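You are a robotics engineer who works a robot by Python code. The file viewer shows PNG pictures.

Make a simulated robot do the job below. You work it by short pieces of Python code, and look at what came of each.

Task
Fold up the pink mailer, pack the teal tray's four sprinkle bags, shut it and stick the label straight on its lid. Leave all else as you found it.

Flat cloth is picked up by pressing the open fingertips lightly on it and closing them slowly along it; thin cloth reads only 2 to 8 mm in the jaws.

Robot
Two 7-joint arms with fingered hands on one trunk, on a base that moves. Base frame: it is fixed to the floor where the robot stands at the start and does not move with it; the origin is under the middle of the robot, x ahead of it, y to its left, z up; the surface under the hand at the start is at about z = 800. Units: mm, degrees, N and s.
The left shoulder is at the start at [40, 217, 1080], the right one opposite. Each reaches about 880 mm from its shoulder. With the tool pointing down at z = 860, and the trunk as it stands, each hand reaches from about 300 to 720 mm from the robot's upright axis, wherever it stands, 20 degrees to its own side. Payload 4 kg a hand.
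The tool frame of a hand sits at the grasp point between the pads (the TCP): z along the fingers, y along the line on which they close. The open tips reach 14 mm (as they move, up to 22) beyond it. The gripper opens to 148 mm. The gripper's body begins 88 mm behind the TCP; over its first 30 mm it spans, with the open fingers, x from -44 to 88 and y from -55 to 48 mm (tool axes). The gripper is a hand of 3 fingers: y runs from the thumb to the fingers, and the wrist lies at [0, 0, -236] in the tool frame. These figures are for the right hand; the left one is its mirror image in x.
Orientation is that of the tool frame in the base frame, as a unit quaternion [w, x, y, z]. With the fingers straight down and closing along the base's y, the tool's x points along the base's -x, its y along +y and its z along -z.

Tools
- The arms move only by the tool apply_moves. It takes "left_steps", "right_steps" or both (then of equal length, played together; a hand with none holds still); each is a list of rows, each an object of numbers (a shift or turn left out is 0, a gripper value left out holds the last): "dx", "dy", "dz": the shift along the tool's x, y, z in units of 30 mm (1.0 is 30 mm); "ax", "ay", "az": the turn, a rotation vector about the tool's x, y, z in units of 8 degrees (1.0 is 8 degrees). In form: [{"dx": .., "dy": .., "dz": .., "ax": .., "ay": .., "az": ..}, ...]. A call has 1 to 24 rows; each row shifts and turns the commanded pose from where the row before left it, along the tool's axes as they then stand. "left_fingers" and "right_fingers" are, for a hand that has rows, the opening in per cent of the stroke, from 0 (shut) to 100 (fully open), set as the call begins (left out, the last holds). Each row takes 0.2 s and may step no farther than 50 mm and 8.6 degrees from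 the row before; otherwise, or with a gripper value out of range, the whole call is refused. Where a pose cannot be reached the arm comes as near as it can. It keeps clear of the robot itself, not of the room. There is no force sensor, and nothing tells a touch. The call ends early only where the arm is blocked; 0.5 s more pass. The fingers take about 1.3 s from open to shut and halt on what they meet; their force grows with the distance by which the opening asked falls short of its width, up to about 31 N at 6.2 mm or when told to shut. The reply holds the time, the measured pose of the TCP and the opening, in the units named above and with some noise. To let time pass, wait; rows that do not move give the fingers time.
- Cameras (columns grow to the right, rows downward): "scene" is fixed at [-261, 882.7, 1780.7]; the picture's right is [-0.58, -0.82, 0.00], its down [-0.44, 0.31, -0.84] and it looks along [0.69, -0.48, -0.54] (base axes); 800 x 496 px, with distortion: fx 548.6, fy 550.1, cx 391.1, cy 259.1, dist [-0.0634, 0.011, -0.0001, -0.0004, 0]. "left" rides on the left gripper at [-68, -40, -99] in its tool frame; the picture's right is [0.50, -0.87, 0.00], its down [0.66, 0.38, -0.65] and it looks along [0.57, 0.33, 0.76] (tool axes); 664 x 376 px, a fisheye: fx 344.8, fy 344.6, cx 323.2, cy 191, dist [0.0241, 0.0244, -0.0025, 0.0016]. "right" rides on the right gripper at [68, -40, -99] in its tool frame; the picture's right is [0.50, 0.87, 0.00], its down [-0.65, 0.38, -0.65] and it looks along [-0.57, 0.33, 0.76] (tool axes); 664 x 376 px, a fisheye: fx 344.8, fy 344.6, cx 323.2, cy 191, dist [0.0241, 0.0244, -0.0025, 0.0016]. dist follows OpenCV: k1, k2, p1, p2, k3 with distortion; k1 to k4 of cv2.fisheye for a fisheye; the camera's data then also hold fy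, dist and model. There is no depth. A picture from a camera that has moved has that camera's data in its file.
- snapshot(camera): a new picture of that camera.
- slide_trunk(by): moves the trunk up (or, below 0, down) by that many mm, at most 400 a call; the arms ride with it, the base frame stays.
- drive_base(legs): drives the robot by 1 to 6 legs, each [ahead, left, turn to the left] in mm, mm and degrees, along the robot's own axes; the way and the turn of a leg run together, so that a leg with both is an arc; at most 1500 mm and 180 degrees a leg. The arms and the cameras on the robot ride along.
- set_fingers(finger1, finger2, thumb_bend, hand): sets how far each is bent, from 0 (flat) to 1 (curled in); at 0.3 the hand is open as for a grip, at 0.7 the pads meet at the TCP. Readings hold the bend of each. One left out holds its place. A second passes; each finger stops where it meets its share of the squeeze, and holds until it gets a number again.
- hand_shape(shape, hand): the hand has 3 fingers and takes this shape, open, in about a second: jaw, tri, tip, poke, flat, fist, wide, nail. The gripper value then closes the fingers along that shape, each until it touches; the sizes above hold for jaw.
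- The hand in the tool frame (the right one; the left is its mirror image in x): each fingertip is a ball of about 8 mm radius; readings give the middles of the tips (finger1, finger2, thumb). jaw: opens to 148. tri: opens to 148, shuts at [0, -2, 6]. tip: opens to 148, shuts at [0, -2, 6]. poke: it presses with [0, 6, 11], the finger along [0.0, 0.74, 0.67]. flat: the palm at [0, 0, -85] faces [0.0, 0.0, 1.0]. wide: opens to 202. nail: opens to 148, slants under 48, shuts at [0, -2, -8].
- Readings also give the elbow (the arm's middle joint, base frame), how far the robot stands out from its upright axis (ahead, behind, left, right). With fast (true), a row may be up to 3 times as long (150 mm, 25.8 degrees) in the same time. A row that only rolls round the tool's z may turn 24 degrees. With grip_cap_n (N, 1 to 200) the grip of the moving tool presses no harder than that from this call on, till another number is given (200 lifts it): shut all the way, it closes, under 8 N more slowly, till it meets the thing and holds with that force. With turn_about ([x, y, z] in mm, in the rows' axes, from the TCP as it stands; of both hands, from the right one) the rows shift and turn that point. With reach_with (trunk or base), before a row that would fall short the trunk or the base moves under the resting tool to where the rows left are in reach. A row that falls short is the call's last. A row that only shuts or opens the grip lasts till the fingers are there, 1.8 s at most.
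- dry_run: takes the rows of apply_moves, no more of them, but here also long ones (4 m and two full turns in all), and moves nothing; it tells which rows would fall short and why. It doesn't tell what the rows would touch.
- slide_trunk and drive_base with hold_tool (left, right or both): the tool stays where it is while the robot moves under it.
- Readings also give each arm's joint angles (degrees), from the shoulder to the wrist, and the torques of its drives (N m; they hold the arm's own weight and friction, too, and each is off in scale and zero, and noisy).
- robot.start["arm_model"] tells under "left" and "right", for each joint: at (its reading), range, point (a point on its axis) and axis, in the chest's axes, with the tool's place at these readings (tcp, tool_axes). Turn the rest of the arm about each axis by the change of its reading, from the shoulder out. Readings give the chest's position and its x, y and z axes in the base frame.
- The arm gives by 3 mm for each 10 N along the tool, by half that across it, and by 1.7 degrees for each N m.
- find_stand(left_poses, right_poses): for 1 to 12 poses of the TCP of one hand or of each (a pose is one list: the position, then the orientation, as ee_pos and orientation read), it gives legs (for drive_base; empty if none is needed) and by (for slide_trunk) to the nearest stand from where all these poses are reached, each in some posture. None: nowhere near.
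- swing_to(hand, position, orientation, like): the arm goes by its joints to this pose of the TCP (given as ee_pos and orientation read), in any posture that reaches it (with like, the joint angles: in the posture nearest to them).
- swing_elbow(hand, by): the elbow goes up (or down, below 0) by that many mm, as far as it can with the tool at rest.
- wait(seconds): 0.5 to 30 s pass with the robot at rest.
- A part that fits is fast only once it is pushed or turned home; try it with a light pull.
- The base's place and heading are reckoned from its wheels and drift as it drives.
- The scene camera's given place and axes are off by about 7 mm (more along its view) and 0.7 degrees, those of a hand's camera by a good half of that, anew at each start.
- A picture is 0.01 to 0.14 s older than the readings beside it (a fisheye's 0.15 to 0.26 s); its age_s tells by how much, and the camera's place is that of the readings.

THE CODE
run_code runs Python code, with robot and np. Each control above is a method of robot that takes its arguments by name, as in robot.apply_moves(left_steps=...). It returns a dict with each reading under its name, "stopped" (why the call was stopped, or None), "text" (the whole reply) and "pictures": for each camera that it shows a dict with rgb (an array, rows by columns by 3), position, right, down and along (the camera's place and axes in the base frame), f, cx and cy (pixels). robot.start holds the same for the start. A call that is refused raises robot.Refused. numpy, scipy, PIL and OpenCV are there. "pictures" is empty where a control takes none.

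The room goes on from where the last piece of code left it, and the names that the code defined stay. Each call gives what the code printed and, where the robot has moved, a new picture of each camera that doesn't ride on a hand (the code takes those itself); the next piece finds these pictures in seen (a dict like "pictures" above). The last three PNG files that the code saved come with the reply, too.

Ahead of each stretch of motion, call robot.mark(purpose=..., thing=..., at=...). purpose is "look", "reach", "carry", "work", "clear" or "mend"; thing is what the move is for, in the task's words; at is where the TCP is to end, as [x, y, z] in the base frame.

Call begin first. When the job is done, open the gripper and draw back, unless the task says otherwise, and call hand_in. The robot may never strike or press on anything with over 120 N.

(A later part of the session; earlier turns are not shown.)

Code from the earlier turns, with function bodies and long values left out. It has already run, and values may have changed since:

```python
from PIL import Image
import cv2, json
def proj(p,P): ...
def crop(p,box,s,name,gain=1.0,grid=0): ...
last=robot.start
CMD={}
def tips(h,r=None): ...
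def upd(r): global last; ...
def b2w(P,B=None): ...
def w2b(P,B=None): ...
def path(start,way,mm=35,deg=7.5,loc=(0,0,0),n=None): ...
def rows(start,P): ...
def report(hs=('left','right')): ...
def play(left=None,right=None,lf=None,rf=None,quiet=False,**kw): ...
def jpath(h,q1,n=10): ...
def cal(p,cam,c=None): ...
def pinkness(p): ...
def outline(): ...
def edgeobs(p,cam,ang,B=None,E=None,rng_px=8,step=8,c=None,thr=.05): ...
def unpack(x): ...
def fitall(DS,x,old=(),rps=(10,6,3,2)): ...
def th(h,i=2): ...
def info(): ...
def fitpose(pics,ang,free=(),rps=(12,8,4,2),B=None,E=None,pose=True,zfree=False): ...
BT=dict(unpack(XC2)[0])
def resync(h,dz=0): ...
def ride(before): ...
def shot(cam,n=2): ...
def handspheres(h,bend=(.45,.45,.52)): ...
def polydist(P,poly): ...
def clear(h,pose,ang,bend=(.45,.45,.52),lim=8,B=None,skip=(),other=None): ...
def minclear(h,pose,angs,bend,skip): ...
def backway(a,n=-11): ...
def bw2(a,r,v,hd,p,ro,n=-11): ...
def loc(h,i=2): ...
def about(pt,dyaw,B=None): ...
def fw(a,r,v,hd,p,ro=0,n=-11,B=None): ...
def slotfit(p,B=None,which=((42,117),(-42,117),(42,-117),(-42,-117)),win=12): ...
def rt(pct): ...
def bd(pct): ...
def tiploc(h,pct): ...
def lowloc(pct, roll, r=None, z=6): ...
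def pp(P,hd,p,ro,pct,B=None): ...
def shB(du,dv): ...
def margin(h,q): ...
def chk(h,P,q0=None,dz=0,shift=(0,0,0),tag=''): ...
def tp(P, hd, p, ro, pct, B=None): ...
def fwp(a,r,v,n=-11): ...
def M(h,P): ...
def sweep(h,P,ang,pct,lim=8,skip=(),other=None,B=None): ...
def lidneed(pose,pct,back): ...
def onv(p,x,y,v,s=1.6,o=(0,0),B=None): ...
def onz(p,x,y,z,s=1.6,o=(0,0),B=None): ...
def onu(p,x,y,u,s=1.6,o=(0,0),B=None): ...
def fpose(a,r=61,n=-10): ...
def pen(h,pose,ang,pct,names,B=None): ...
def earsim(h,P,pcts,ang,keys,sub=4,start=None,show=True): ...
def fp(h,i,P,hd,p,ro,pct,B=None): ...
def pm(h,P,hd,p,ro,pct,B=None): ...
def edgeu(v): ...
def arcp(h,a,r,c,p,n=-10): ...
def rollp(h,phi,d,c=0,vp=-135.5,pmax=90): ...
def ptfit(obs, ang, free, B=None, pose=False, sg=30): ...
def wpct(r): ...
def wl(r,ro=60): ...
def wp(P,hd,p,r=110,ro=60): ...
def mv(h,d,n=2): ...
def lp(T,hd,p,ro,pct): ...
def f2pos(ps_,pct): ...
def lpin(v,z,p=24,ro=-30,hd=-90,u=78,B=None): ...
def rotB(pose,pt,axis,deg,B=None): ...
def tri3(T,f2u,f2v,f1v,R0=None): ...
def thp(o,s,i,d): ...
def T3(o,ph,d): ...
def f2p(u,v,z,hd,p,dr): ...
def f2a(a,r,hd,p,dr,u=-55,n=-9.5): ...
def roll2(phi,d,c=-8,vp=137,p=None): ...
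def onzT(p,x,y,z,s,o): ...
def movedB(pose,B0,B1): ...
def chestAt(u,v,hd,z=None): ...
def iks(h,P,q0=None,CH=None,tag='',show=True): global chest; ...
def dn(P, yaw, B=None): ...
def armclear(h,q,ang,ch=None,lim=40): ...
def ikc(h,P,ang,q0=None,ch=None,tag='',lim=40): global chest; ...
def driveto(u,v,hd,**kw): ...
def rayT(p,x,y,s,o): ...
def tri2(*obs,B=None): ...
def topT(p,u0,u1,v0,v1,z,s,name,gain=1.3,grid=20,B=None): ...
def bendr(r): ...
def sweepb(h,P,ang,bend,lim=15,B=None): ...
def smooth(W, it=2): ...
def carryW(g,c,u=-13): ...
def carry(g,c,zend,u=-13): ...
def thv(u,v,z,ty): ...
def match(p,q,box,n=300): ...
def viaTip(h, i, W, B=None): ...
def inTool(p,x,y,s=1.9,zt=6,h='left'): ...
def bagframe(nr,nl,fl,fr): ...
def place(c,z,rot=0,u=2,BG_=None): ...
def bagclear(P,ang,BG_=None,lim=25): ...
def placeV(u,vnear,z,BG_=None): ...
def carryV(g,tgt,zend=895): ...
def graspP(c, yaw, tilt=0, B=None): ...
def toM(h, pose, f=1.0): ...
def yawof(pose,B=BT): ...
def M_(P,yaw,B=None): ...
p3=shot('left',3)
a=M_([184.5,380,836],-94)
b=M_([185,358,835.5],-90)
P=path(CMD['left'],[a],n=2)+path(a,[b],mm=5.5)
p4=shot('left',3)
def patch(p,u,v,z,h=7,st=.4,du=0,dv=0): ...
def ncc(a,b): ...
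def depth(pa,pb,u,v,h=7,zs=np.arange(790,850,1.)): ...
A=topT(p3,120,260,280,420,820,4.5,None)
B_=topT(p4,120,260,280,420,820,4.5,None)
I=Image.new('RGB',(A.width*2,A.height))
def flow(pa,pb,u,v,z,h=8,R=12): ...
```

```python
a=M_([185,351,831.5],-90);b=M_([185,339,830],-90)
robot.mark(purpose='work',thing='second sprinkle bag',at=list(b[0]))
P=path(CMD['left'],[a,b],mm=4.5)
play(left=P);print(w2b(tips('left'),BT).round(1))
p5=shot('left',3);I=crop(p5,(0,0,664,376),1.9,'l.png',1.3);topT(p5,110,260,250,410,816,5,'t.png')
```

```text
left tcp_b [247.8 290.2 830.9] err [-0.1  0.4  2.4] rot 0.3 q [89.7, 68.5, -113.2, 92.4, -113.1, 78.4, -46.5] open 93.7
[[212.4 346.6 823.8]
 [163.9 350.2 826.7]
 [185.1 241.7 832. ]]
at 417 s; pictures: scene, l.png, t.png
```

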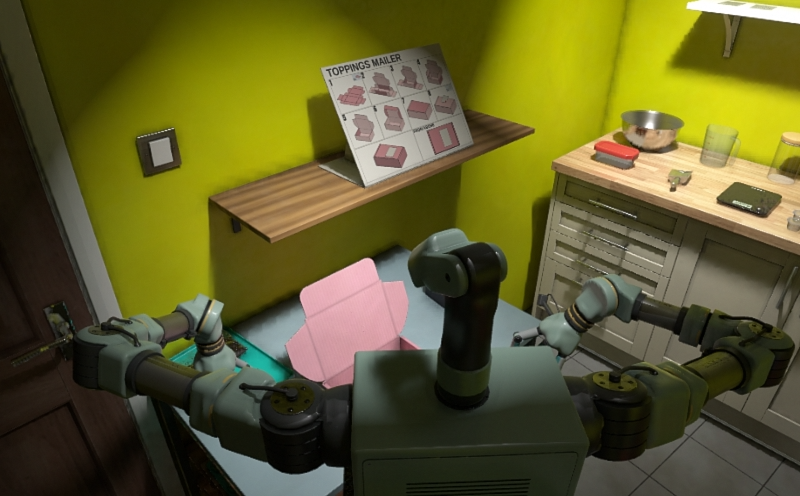

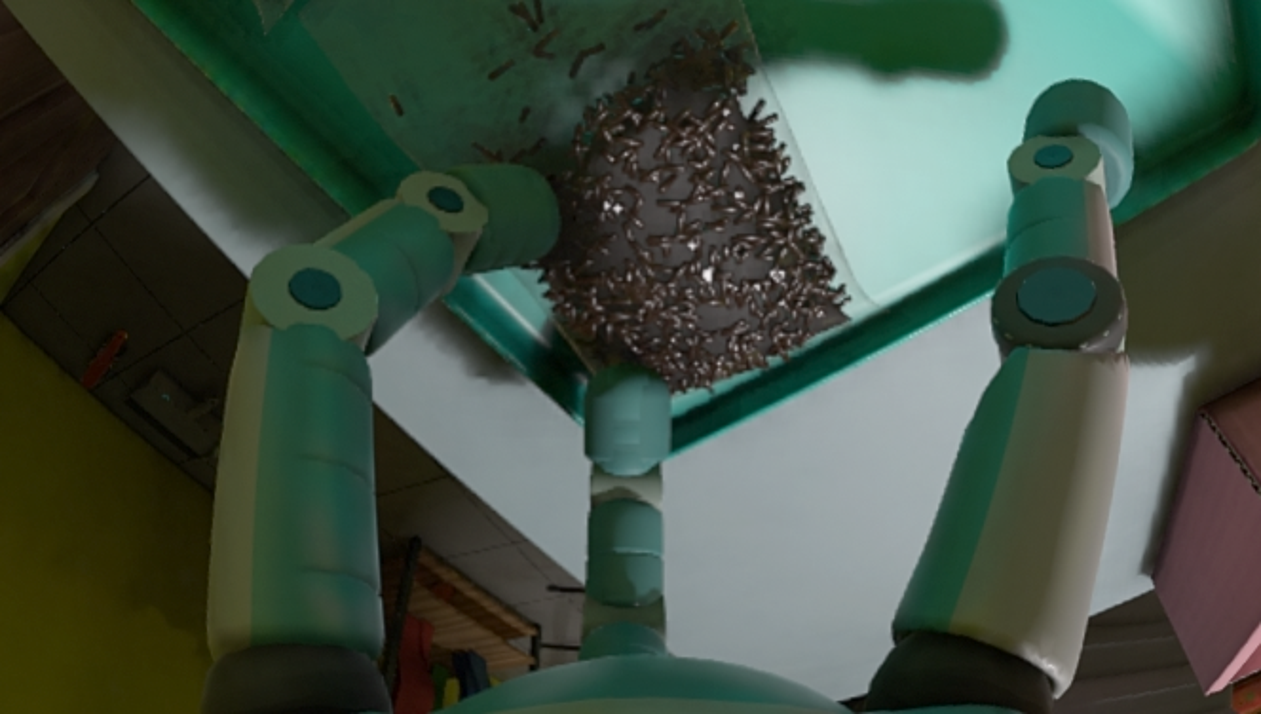

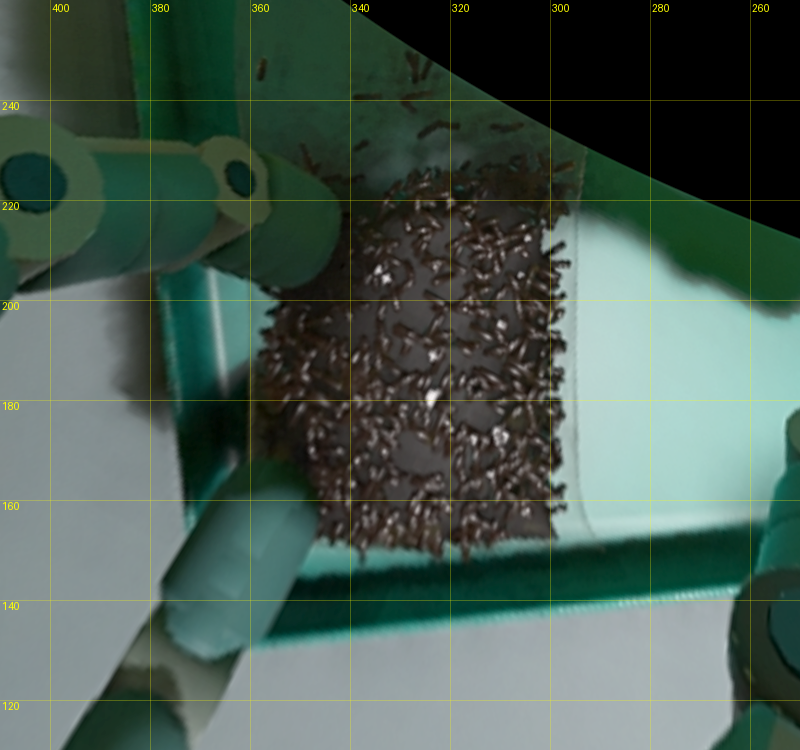

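```python
b=M_([192,315,829],-87)
robot.mark(purpose='work',thing='second sprinkle bag',at=list(b[0]))
P=path(CMD['left'],[b],mm=5)
play(left=P);print(w2b(tips('left'),BT).round(1))
p5=shot('left',3);I=crop(p5,(0,0,664,376),1.9,'l.png',1.3);topT(p5,110,260,230,390,812,5,'t.png')
```

```text
left tcp_b [252.6 268.2 831.4] err [-1.6  2.6  4.8] rot 0.3 q [88.9, 65.1, -112.2, 90.0, -112.9, 78.5, -42.4] open 91.9
[[217.7 324.8 824.2]
 [168.1 327.  827. ]
 [194.9 219.8 832.7]]
at 418 s; pictures: scene, l.png, t.png
```

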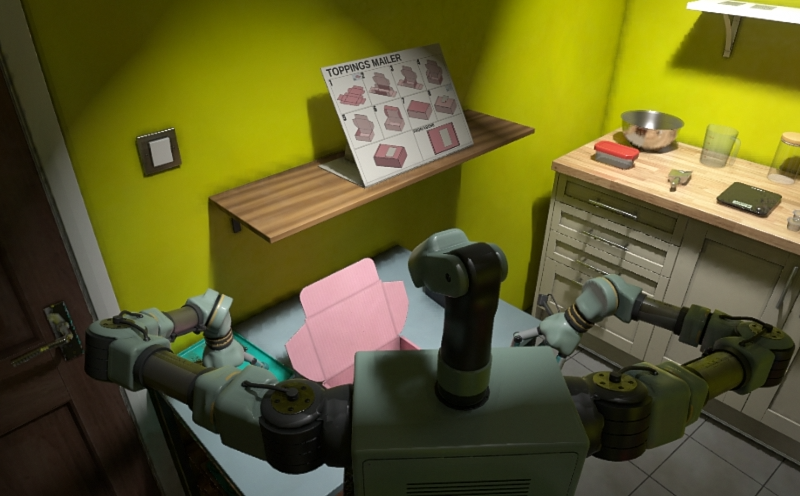

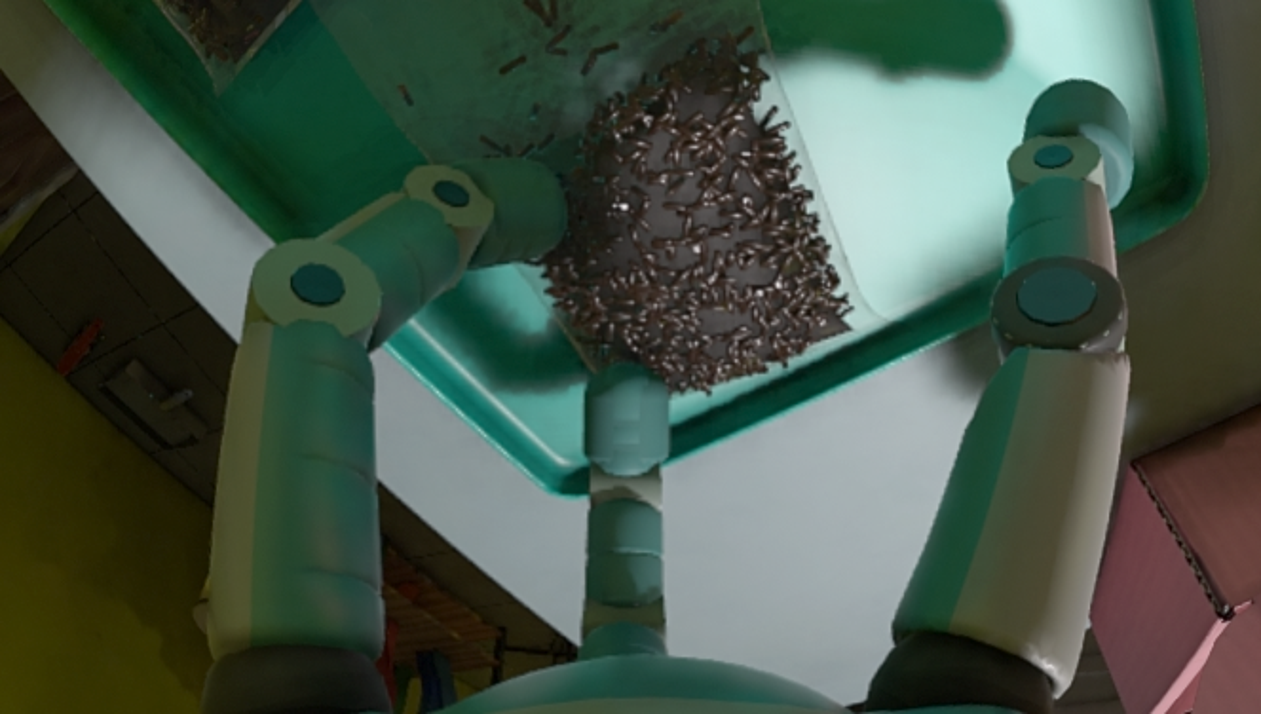

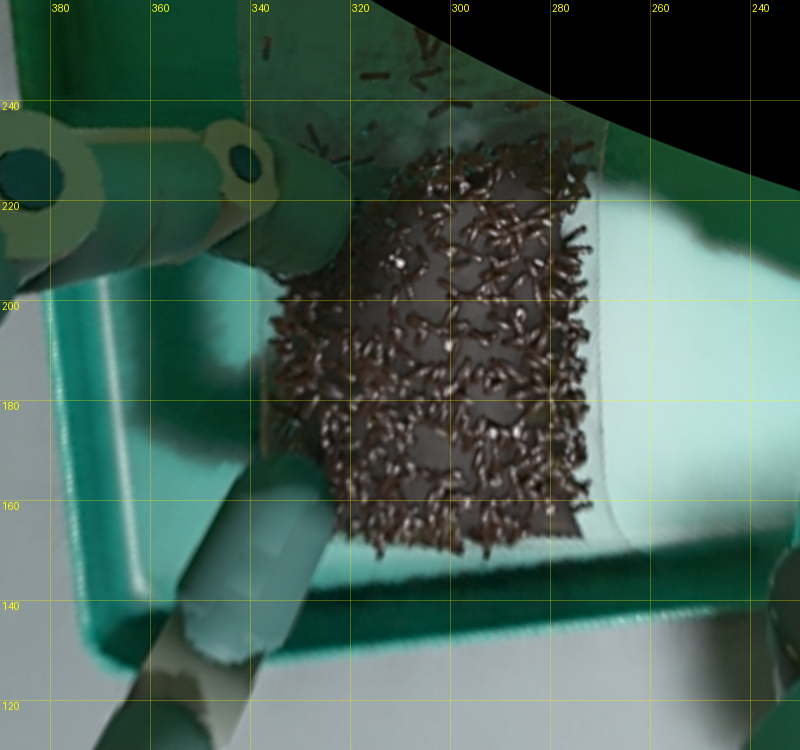

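```python
OFF=np.array([-.3,.4,2.3])
def N_(P,yaw): return dn(np.array(P,float)-OFF,yaw,BT)
W=[N_([190,324,833],-88),N_([189,339,830],-89.5),N_([189,342,825],-89.5),N_([189,341,821],-89.5)]
robot.mark(purpose='reach',thing='second sprinkle bag',at=list(W[-1][0]))
play(left=path(CMD['left'],W,mm=6));print(w2b(tips('left'),BT).round(1),last['left_joint torques'])
p5=shot('left',3);I=crop(p5,(0,0,664,376),1.9,'l.png',1.3);topT(p5,110,260,230,390,812,5,'t.png')
```

```text
left tcp_b [250.2 292.9 820.9] err [-1.1  1.3  2.2] rot 0.2 q [87.9, 68.2, -112.6, 91.1, -113.1, 76.9, -45.8] open 91.7
[[215.7 348.5 813.6]
 [166.1 352.6 816.6]
 [188.9 244.4 822. ]] [12.02, 0.19, 6.09, -0.29, -0.07, -0.14, 0.04]
at 420 s; pictures: scene, l.png, t.png
```

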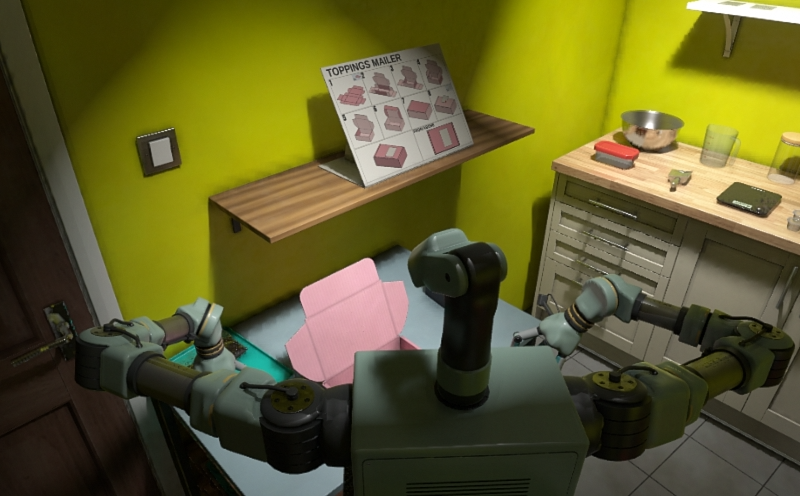

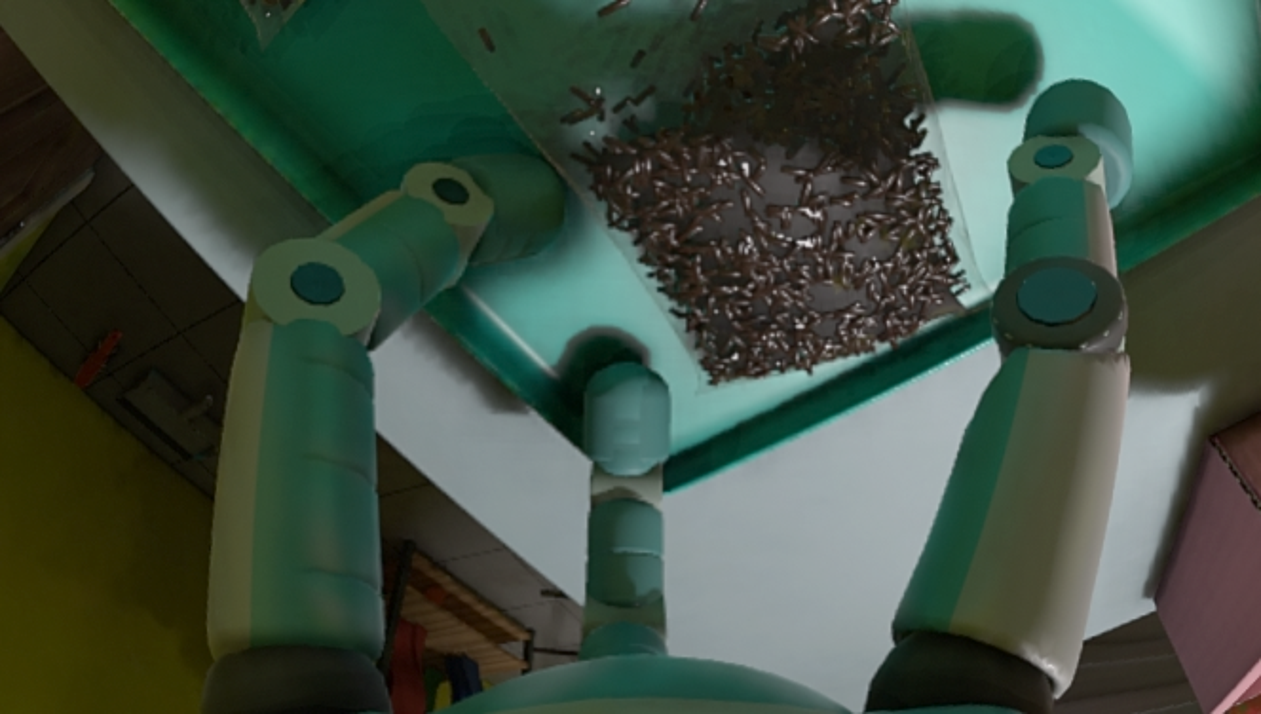

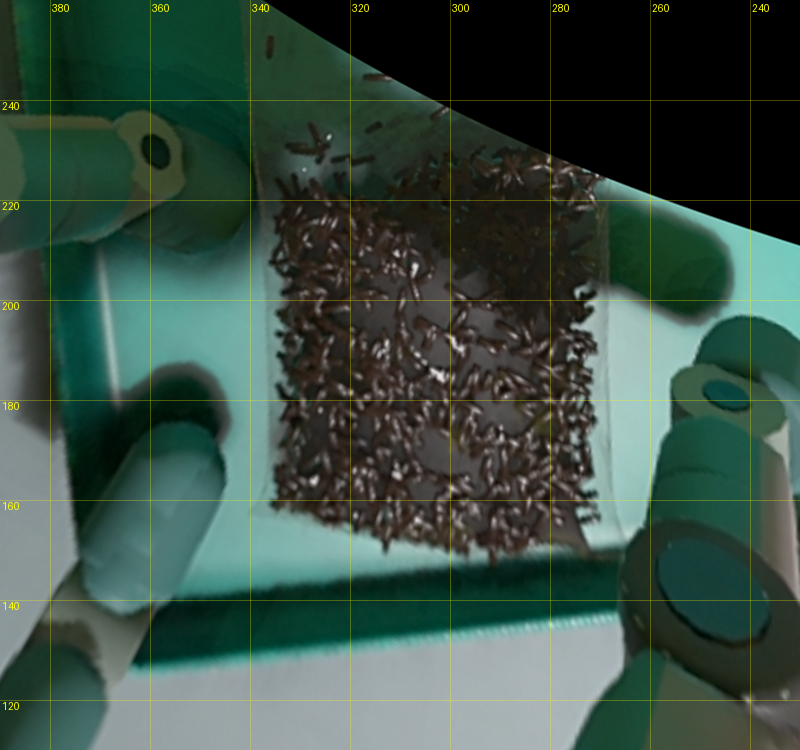

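```python
def G_(P,yaw,tilt=0): return graspP(np.array(P,float)-OFF-[0,0,6],yaw,tilt)
W=[G_([188,340,818.5],-90.5,-1.5),G_([188,337,818.3],-91,-1.5)]
play(left=W);print(w2b(tips('left'),BT).round(1),last['left_joint torques'])
p6=shot('left',3);I=crop(p6,(0,0,664,376),1.9,'l0.png',1.3)
upd(robot.set_fingers(thumb_bend=0.42,hand='left'));print(last['left_fingertips'],last['left_bend'])
upd(robot.wait(seconds=1.0));print(last['left_fingertips'],last['left_bend']);report(('left',))
p7=shot('left',3);I=crop(p7,(0,0,664,376),1.9,'l.png',1.3)
```

```text
left tcp_b [250.2 286.9 819. ] err [ 0.  -0.7  3. ] rot 0.2 q [87.6, 67.9, -112.8, 92.5, -115.1, 75.9, -44.3] open 91.4
[[218.1 340.7 814. ]
 [166.5 347.1 814.1]
 [186.5 238.4 819.9]] [10.91, -0.79, 5.48, -0.41, 0.13, -0.18, -0.04]
[[-28.5, 6.1, 7.6], [21.9, 10.9, 4.3], [0.4, -81.0, 5.4]] [0.58, 0.61, 0.34]
[[-30.4, 6.9, 7.1], [21.9, 10.9, 4.3], [-0.1, -75.9, 6.3]] [0.58, 0.61, 0.35]
left tcp_b [249.2 285.5 819.8] err [-1.  -2.2  3.8] rot 0.5 q [87.7, 67.9, -112.6, 92.8, -115.0, 75.7, -44.2] open 74.5
at 423 s; pictures: scene, l0.png, l.png
```

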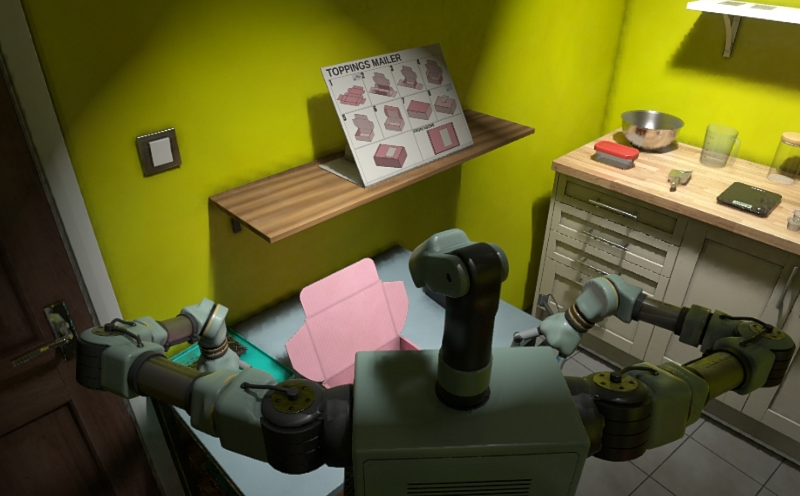

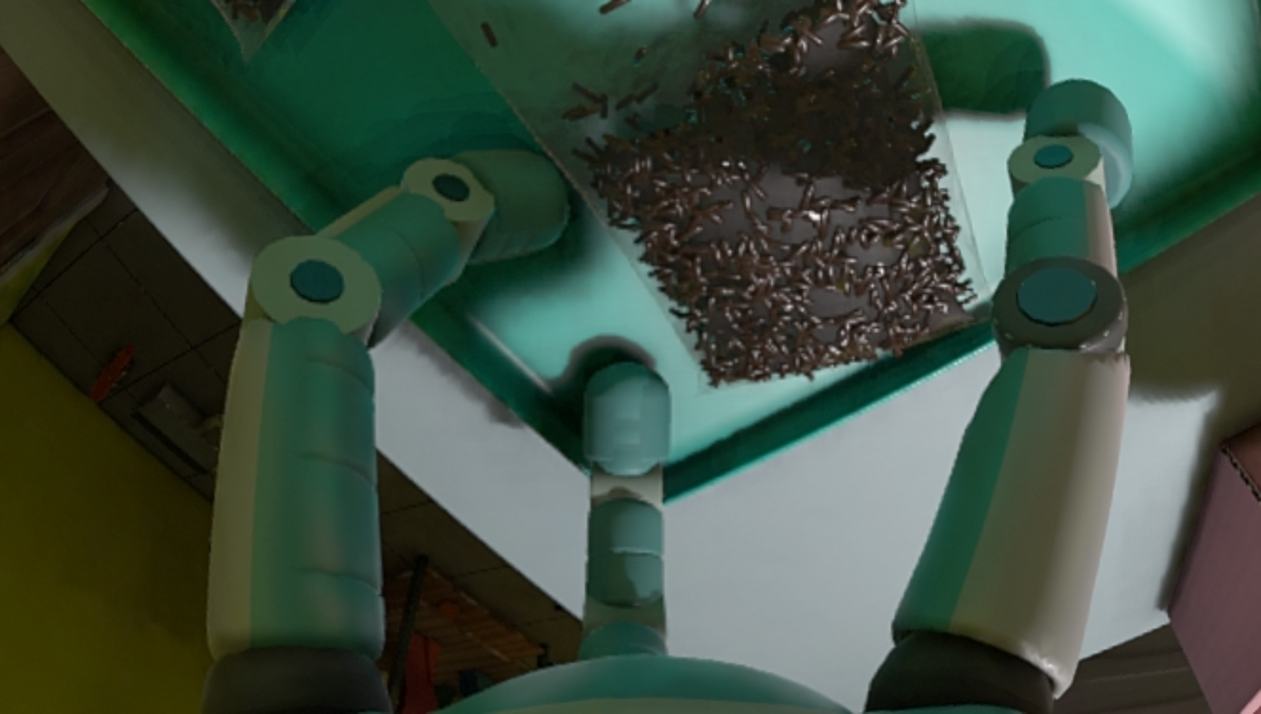

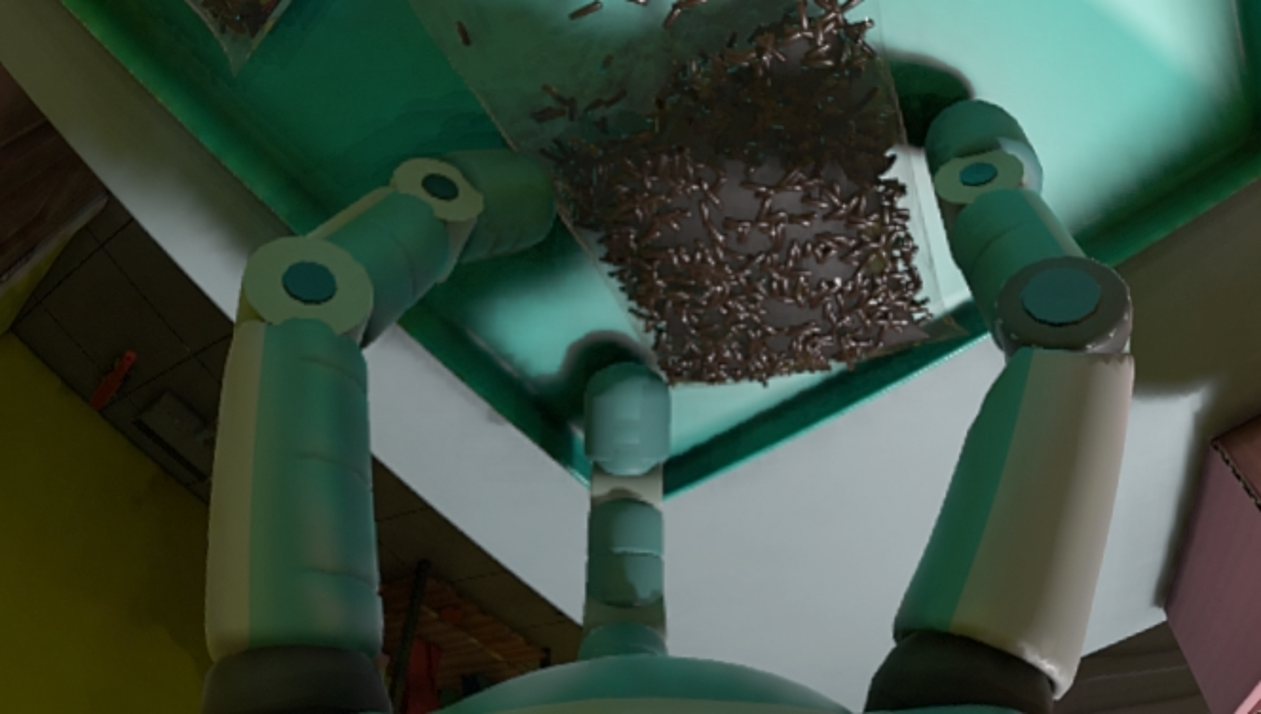

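```python
robot.mark(purpose='carry',thing='second sprinkle bag',at=list(CMD['left'][0]+[0,0,24]))
play(left=[CMD['left']]*2+mv('left',[1,0,24],n=6))
print(last['left_fingertips'],last['left_bend'])
p8=shot('left',3);I=crop(p8,(0,0,664,376),1.9,'l.png',1.3)
```

```text
left tcp_b [250.8 288.6 843.1] err [-0.4  0.9  3.1] rot 0.3 q [90.8, 68.9, -112.4, 93.9, -115.3, 80.0, -46.2] open 61.5
[[-29.3, 3.6, 6.4], [21.9, 10.9, 4.3], [-0.3, -68.0, 9.4]] [0.6, 0.61, 0.49]
at 425 s; pictures: scene, l.png
```

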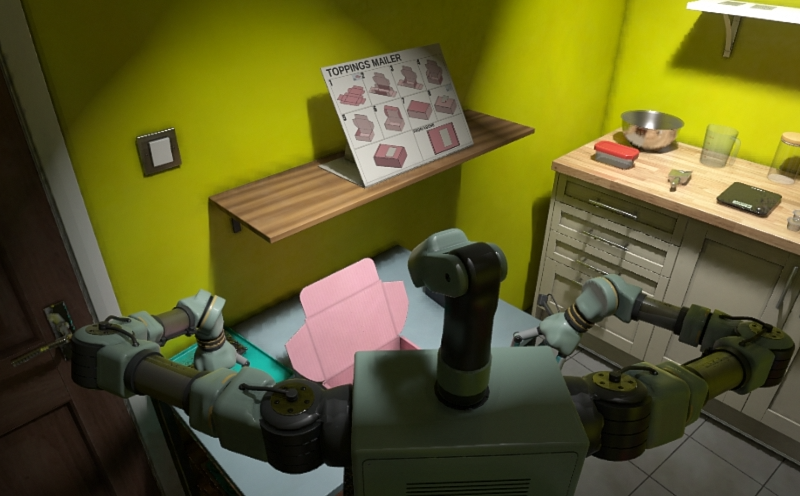

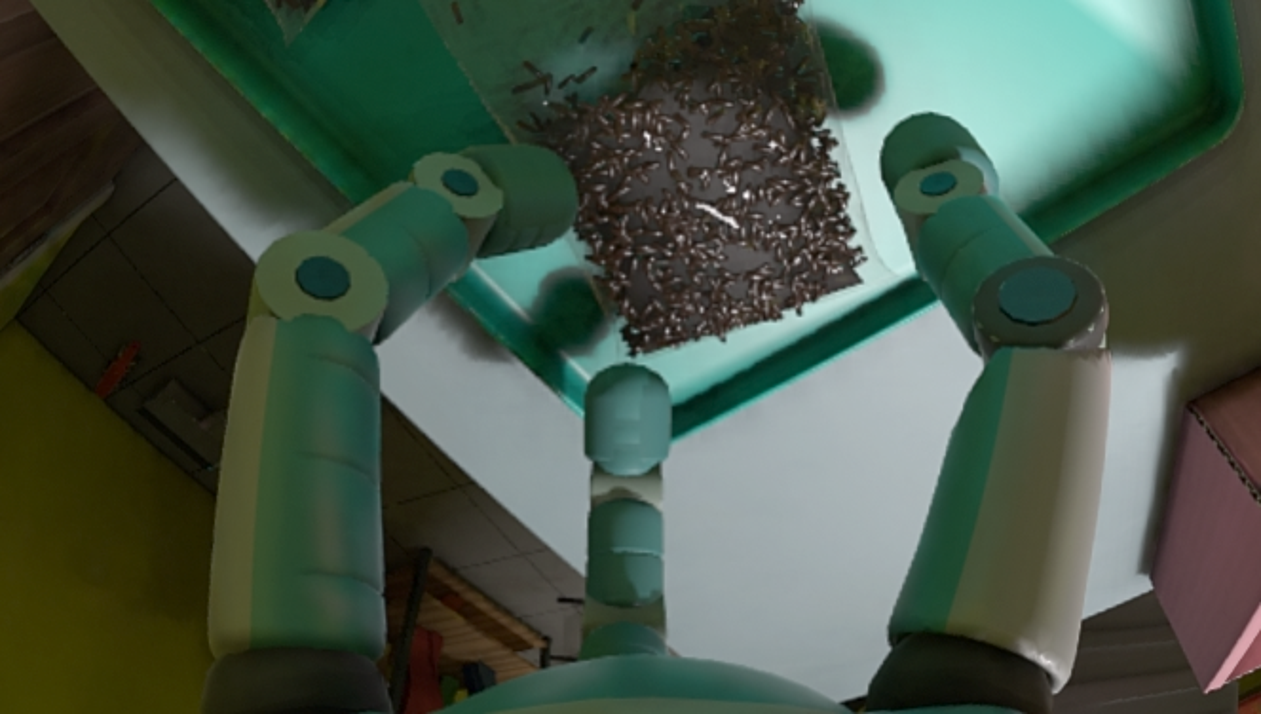

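```python
topT(p8,120,280,230,390,810,5,'t.png',gain=1.8)
crop(p8,(120,0,520,230),3.2,'l.png',2.0)
ps=shot('scene',4);crop(ps,(130,310,300,450),7,'s.png',1.3)
print(w2b(p8['position'],BT))
```

```text
[257.2 297.8 949.6]
at 425 s; pictures: t.png, l.png, s.png
```

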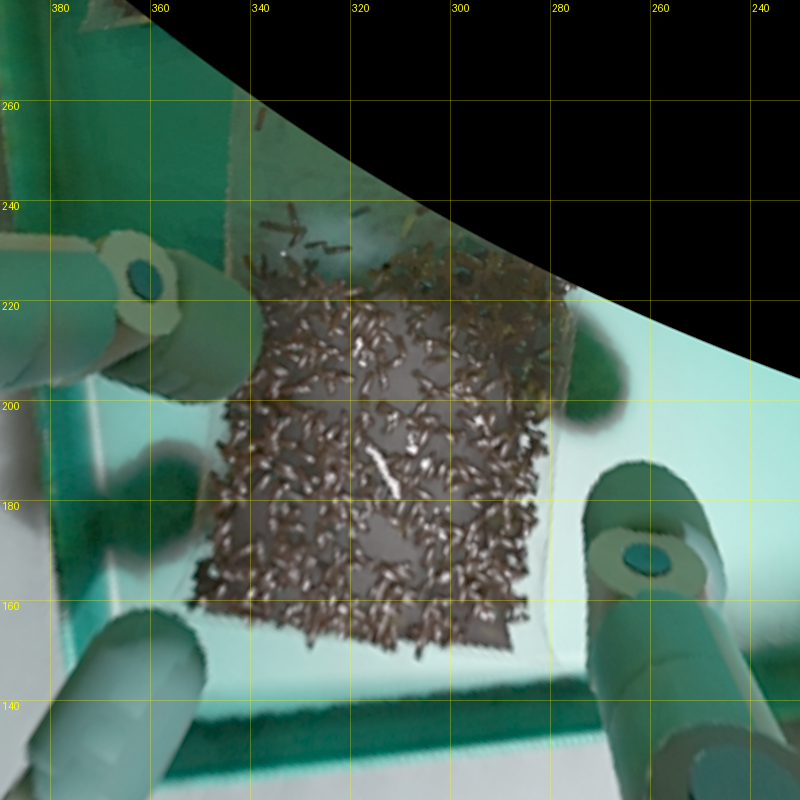

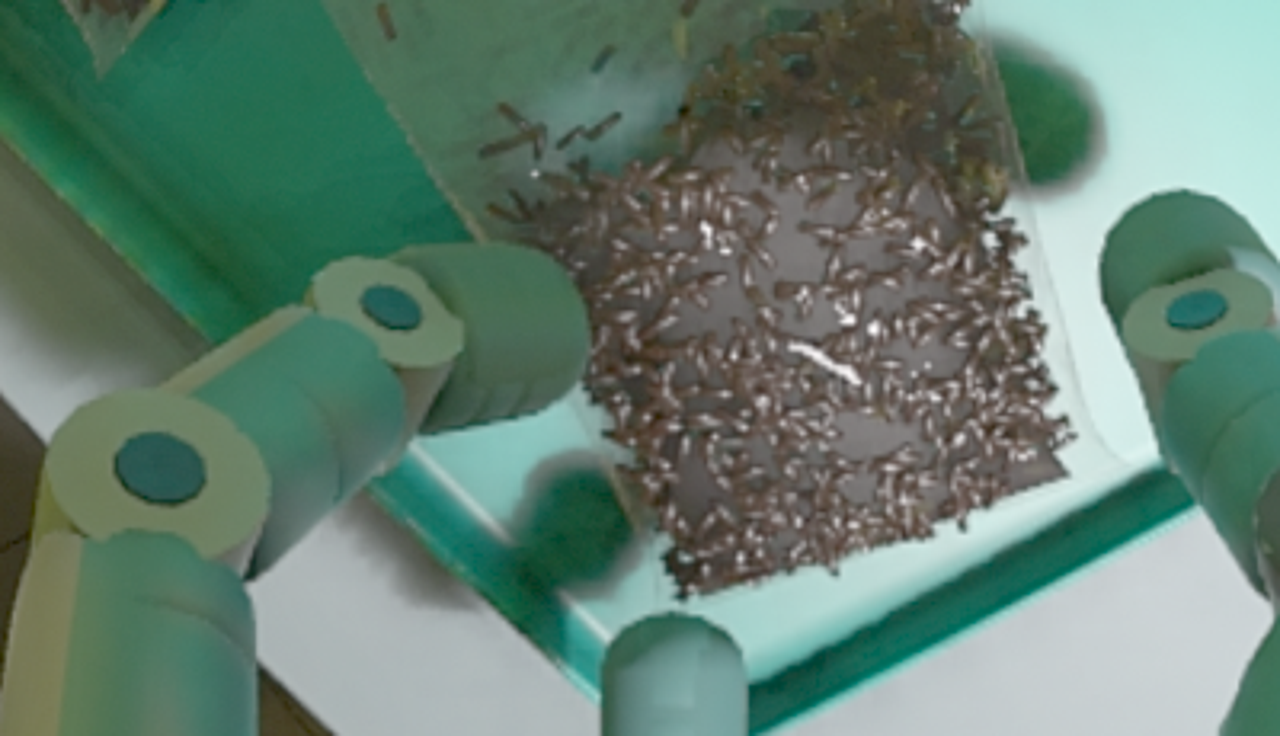

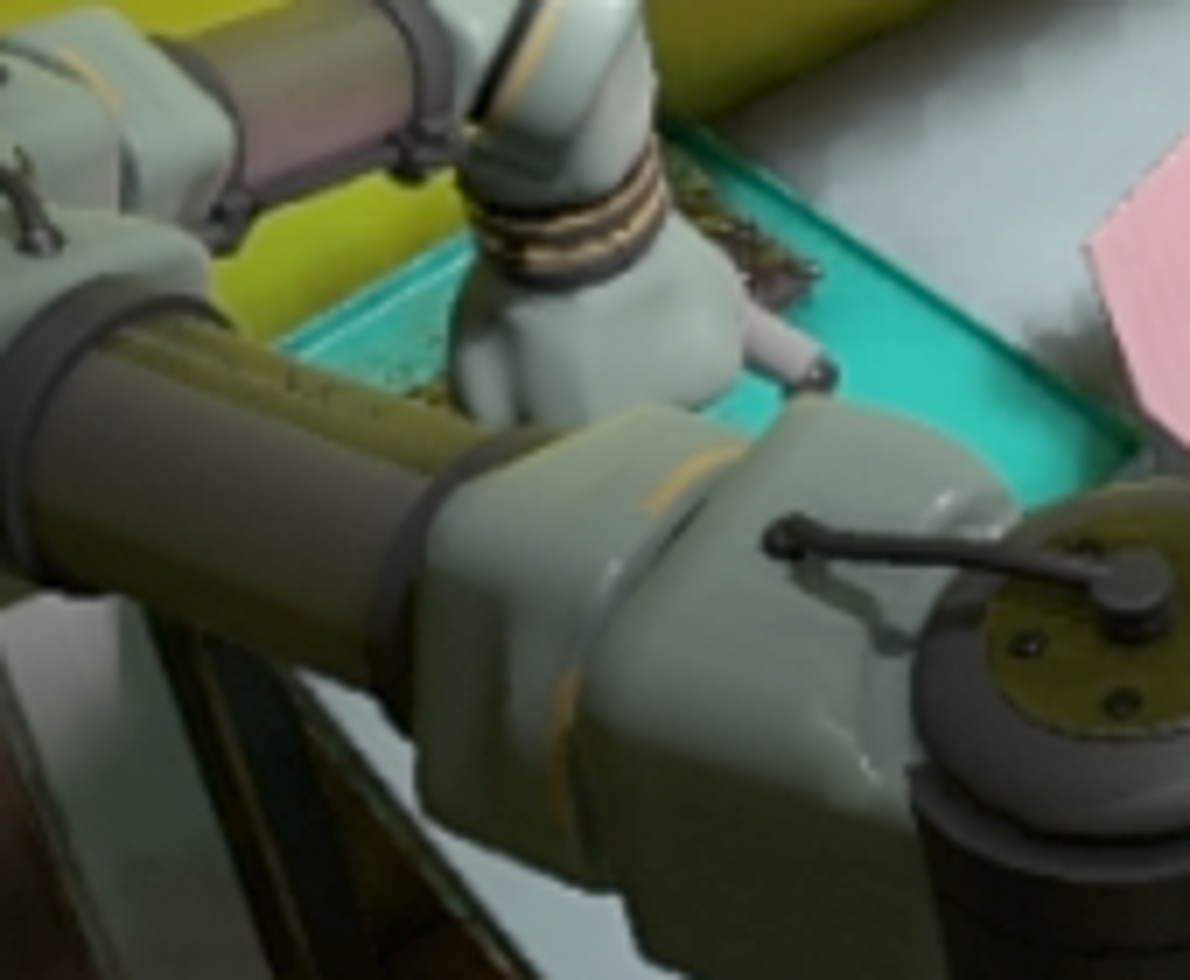

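```python
robot.mark(purpose='mend',thing='second sprinkle bag',at=list(b2w([186,350,819],BT)))
upd(robot.set_fingers(finger1=0.625,finger2=0.625,thumb_bend=0.23,hand='left'));print(last['left_fingertips'],last['left_bend'])
play(left=path(CMD['left'],[G_([186,351,830],-94,-1)],mm=8));print(last['left_fingertips'],last['left_bend']);print(w2b(tips('left'),BT).round(1))
p9=shot('left',3);I=crop(p9,(0,0,664,376),1.9,'l.png',1.3);topT(p9,120,280,230,390,810,5,'t.png',gain=1.6)
```

```text
[[-19.8, 11.5, 5.9], [19.8, 10.8, 4.7], [0.3, -83.3, 4.5]] [0.62, 0.62, 0.33]
left tcp_b [247.5 302.2 829.7] err [-0.8  0.6  2. ] rot 0.2 q [89.2, 70.4, -112.8, 94.2, -115.2, 77.8, -49.3] open 90.5
[[-19.8, 11.5, 5.9], [19.8, 10.8, 4.7], [-0.1, -93.0, 1.4]] [0.62, 0.62, 0.31]
[[206.1 361.3 824.2]
 [166.5 363.3 824.6]
 [179.3 258.4 828.4]]
at 428 s; pictures: scene, l.png, t.png
```

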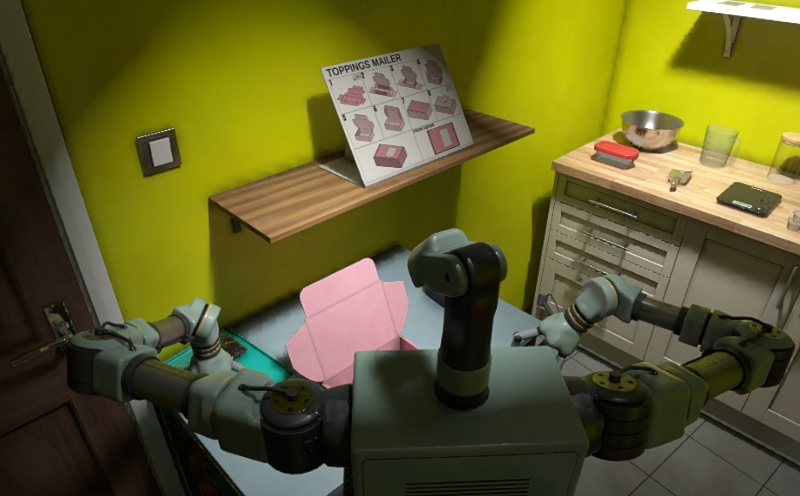

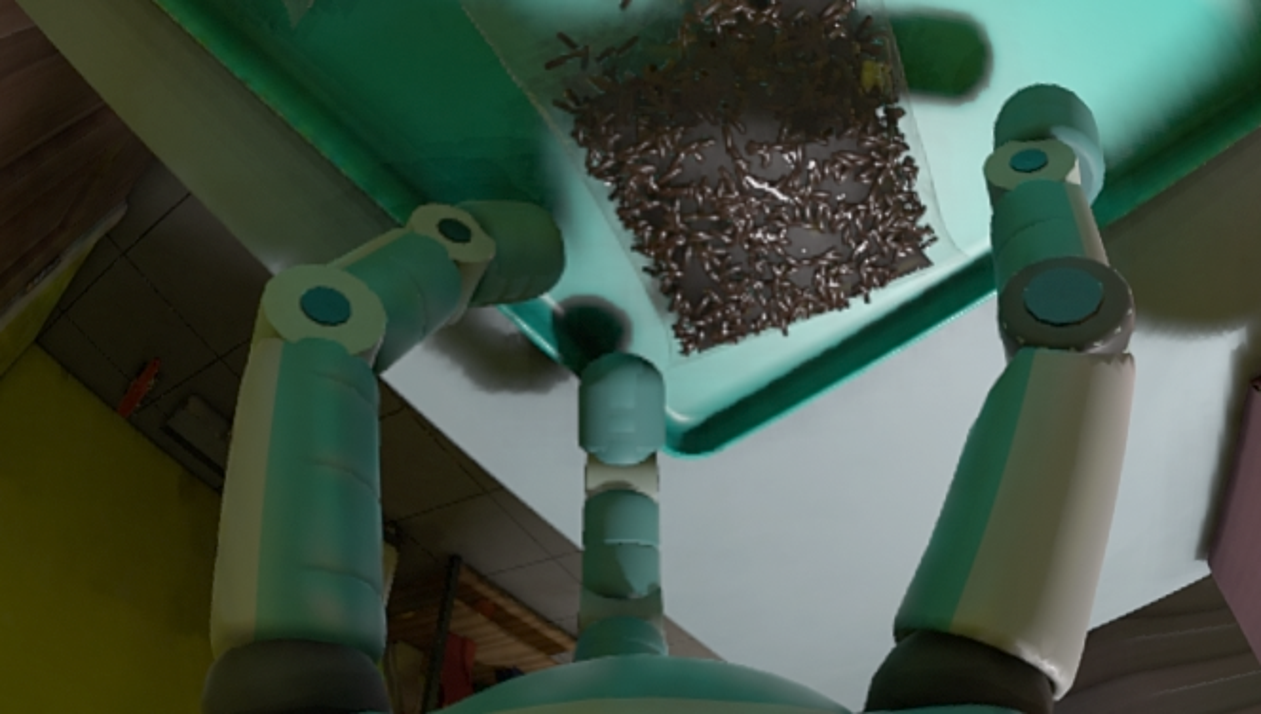

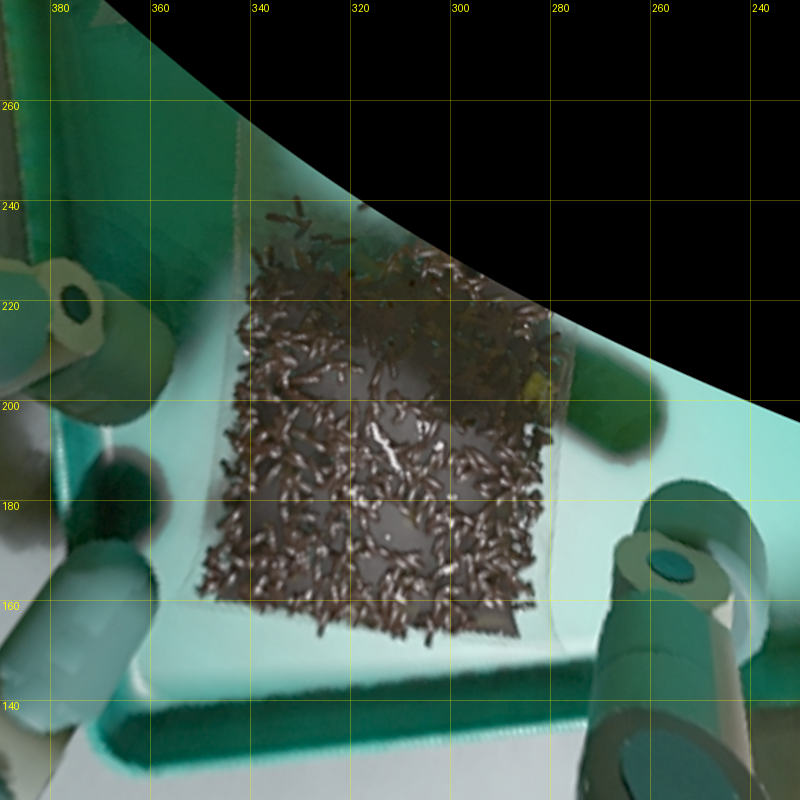

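```python
play(left=[G_([188,350,825],-95.5,-1),G_([188.7,349.5,820.5],-96.5,-1),G_([188.7,348.8,817.8],-96.5,-1)]);print(last['left_fingertips'],last['left_joint torques']);print(w2b(tips('left'),BT).round(1))
p10=shot('left',3);I=crop(p10,(0,0,664,376),1.9,'l.png',1.3);topT(p10,120,280,230,390,810,5,'t.png',gain=1.6)
```

```text
left tcp_b [250.  300.9 819.7] err [-0.9  1.5  4.2] rot 0.1 q [87.7, 69.4, -112.9, 92.4, -114.4, 75.9, -51.9] open 95.3
[[-19.8, 11.5, 5.9], [19.7, 10.6, 6.2], [-0.1, -96.7, -0.7]] [11.78, -0.03, 6.17, -0.62, -0.08, -0.14, 0.01]
[[209.  359.1 814.2]
 [169.7 362.6 813.1]
 [177.3 253.8 820.4]]
at 429 s; pictures: scene, l.png, t.png
```

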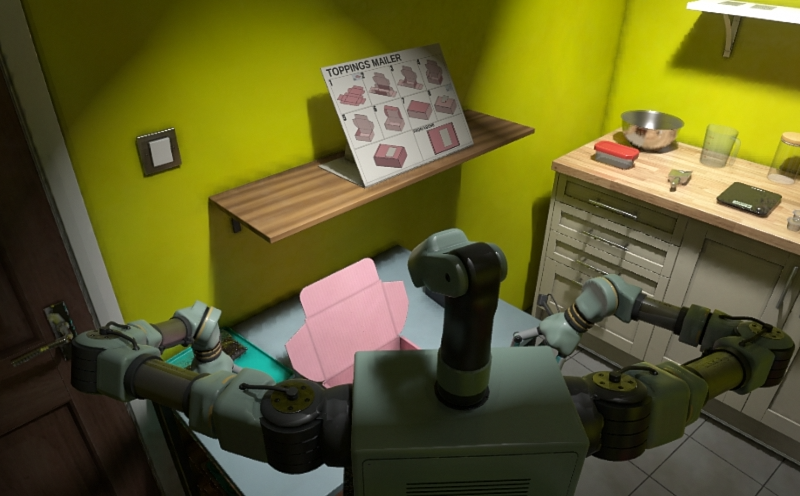

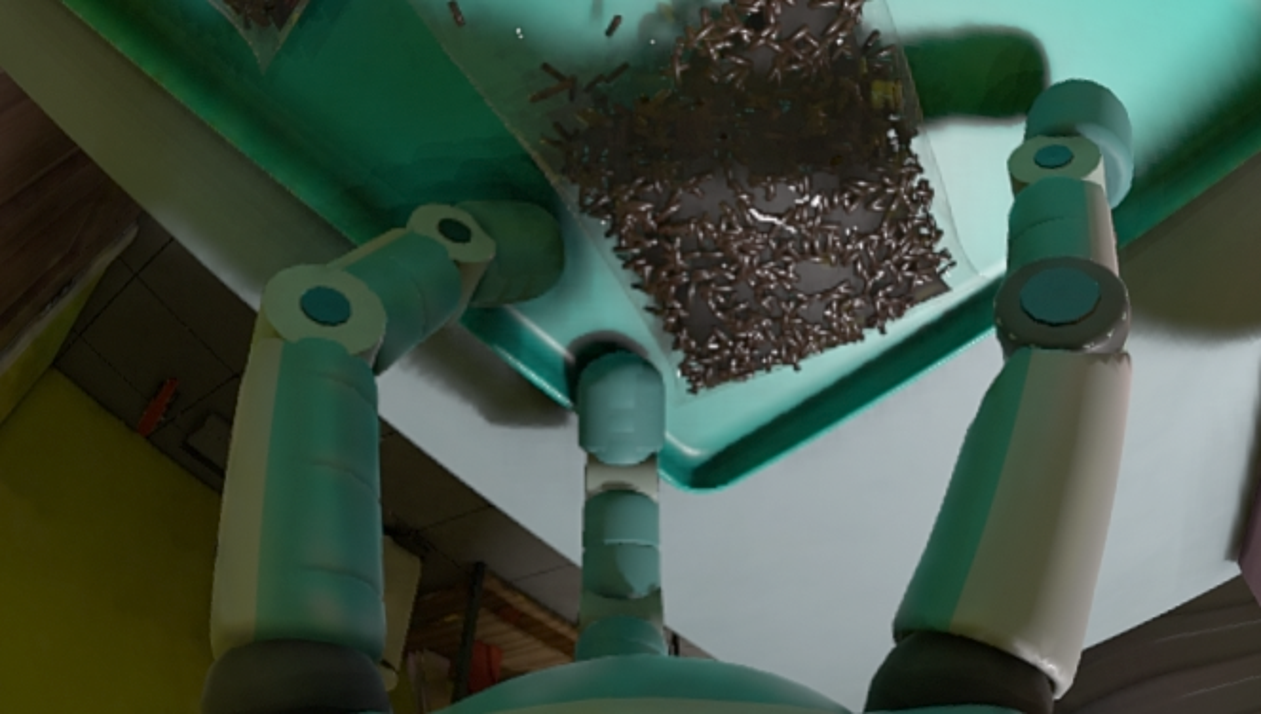

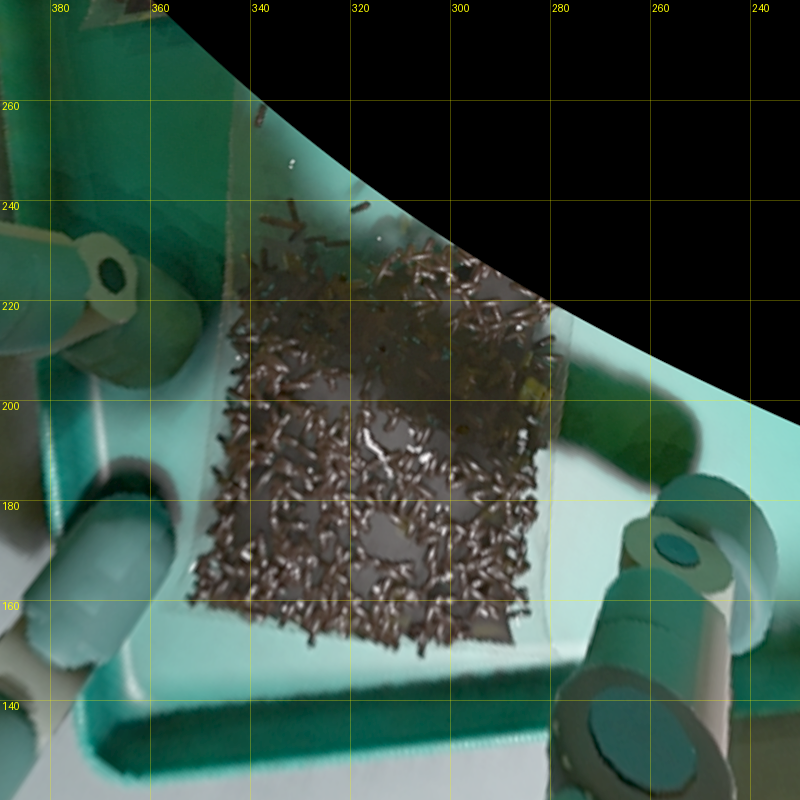

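```python
upd(robot.set_fingers(thumb_bend=0.42,hand='left'));print(last['left_fingertips'],last['left_bend'])
upd(robot.wait(seconds=1.2));print(last['left_fingertips'],last['left_bend']);report(('left',))
p11=shot('left',3);I=crop(p11,(0,0,664,376),1.9,'l.png',1.3);topT(p11,120,280,230,390,810,5,'t.png',gain=1.6)
```

```text
[[-19.8, 11.5, 5.9], [19.3, 11.9, 5.8], [-0.4, -84.9, 4.1]] [0.62, 0.62, 0.33]
[[-19.8, 11.5, 5.9], [20.9, 12.3, 5.6], [-0.5, -79.6, 5.1]] [0.62, 0.62, 0.36]
left tcp_b [251.1 299.2 819. ] err [ 0.1 -0.3  3.5] rot 0.2 q [87.7, 69.4, -112.8, 92.5, -114.4, 75.9, -51.7] open 78.1
at 432 s; pictures: scene, l.png, t.png
```

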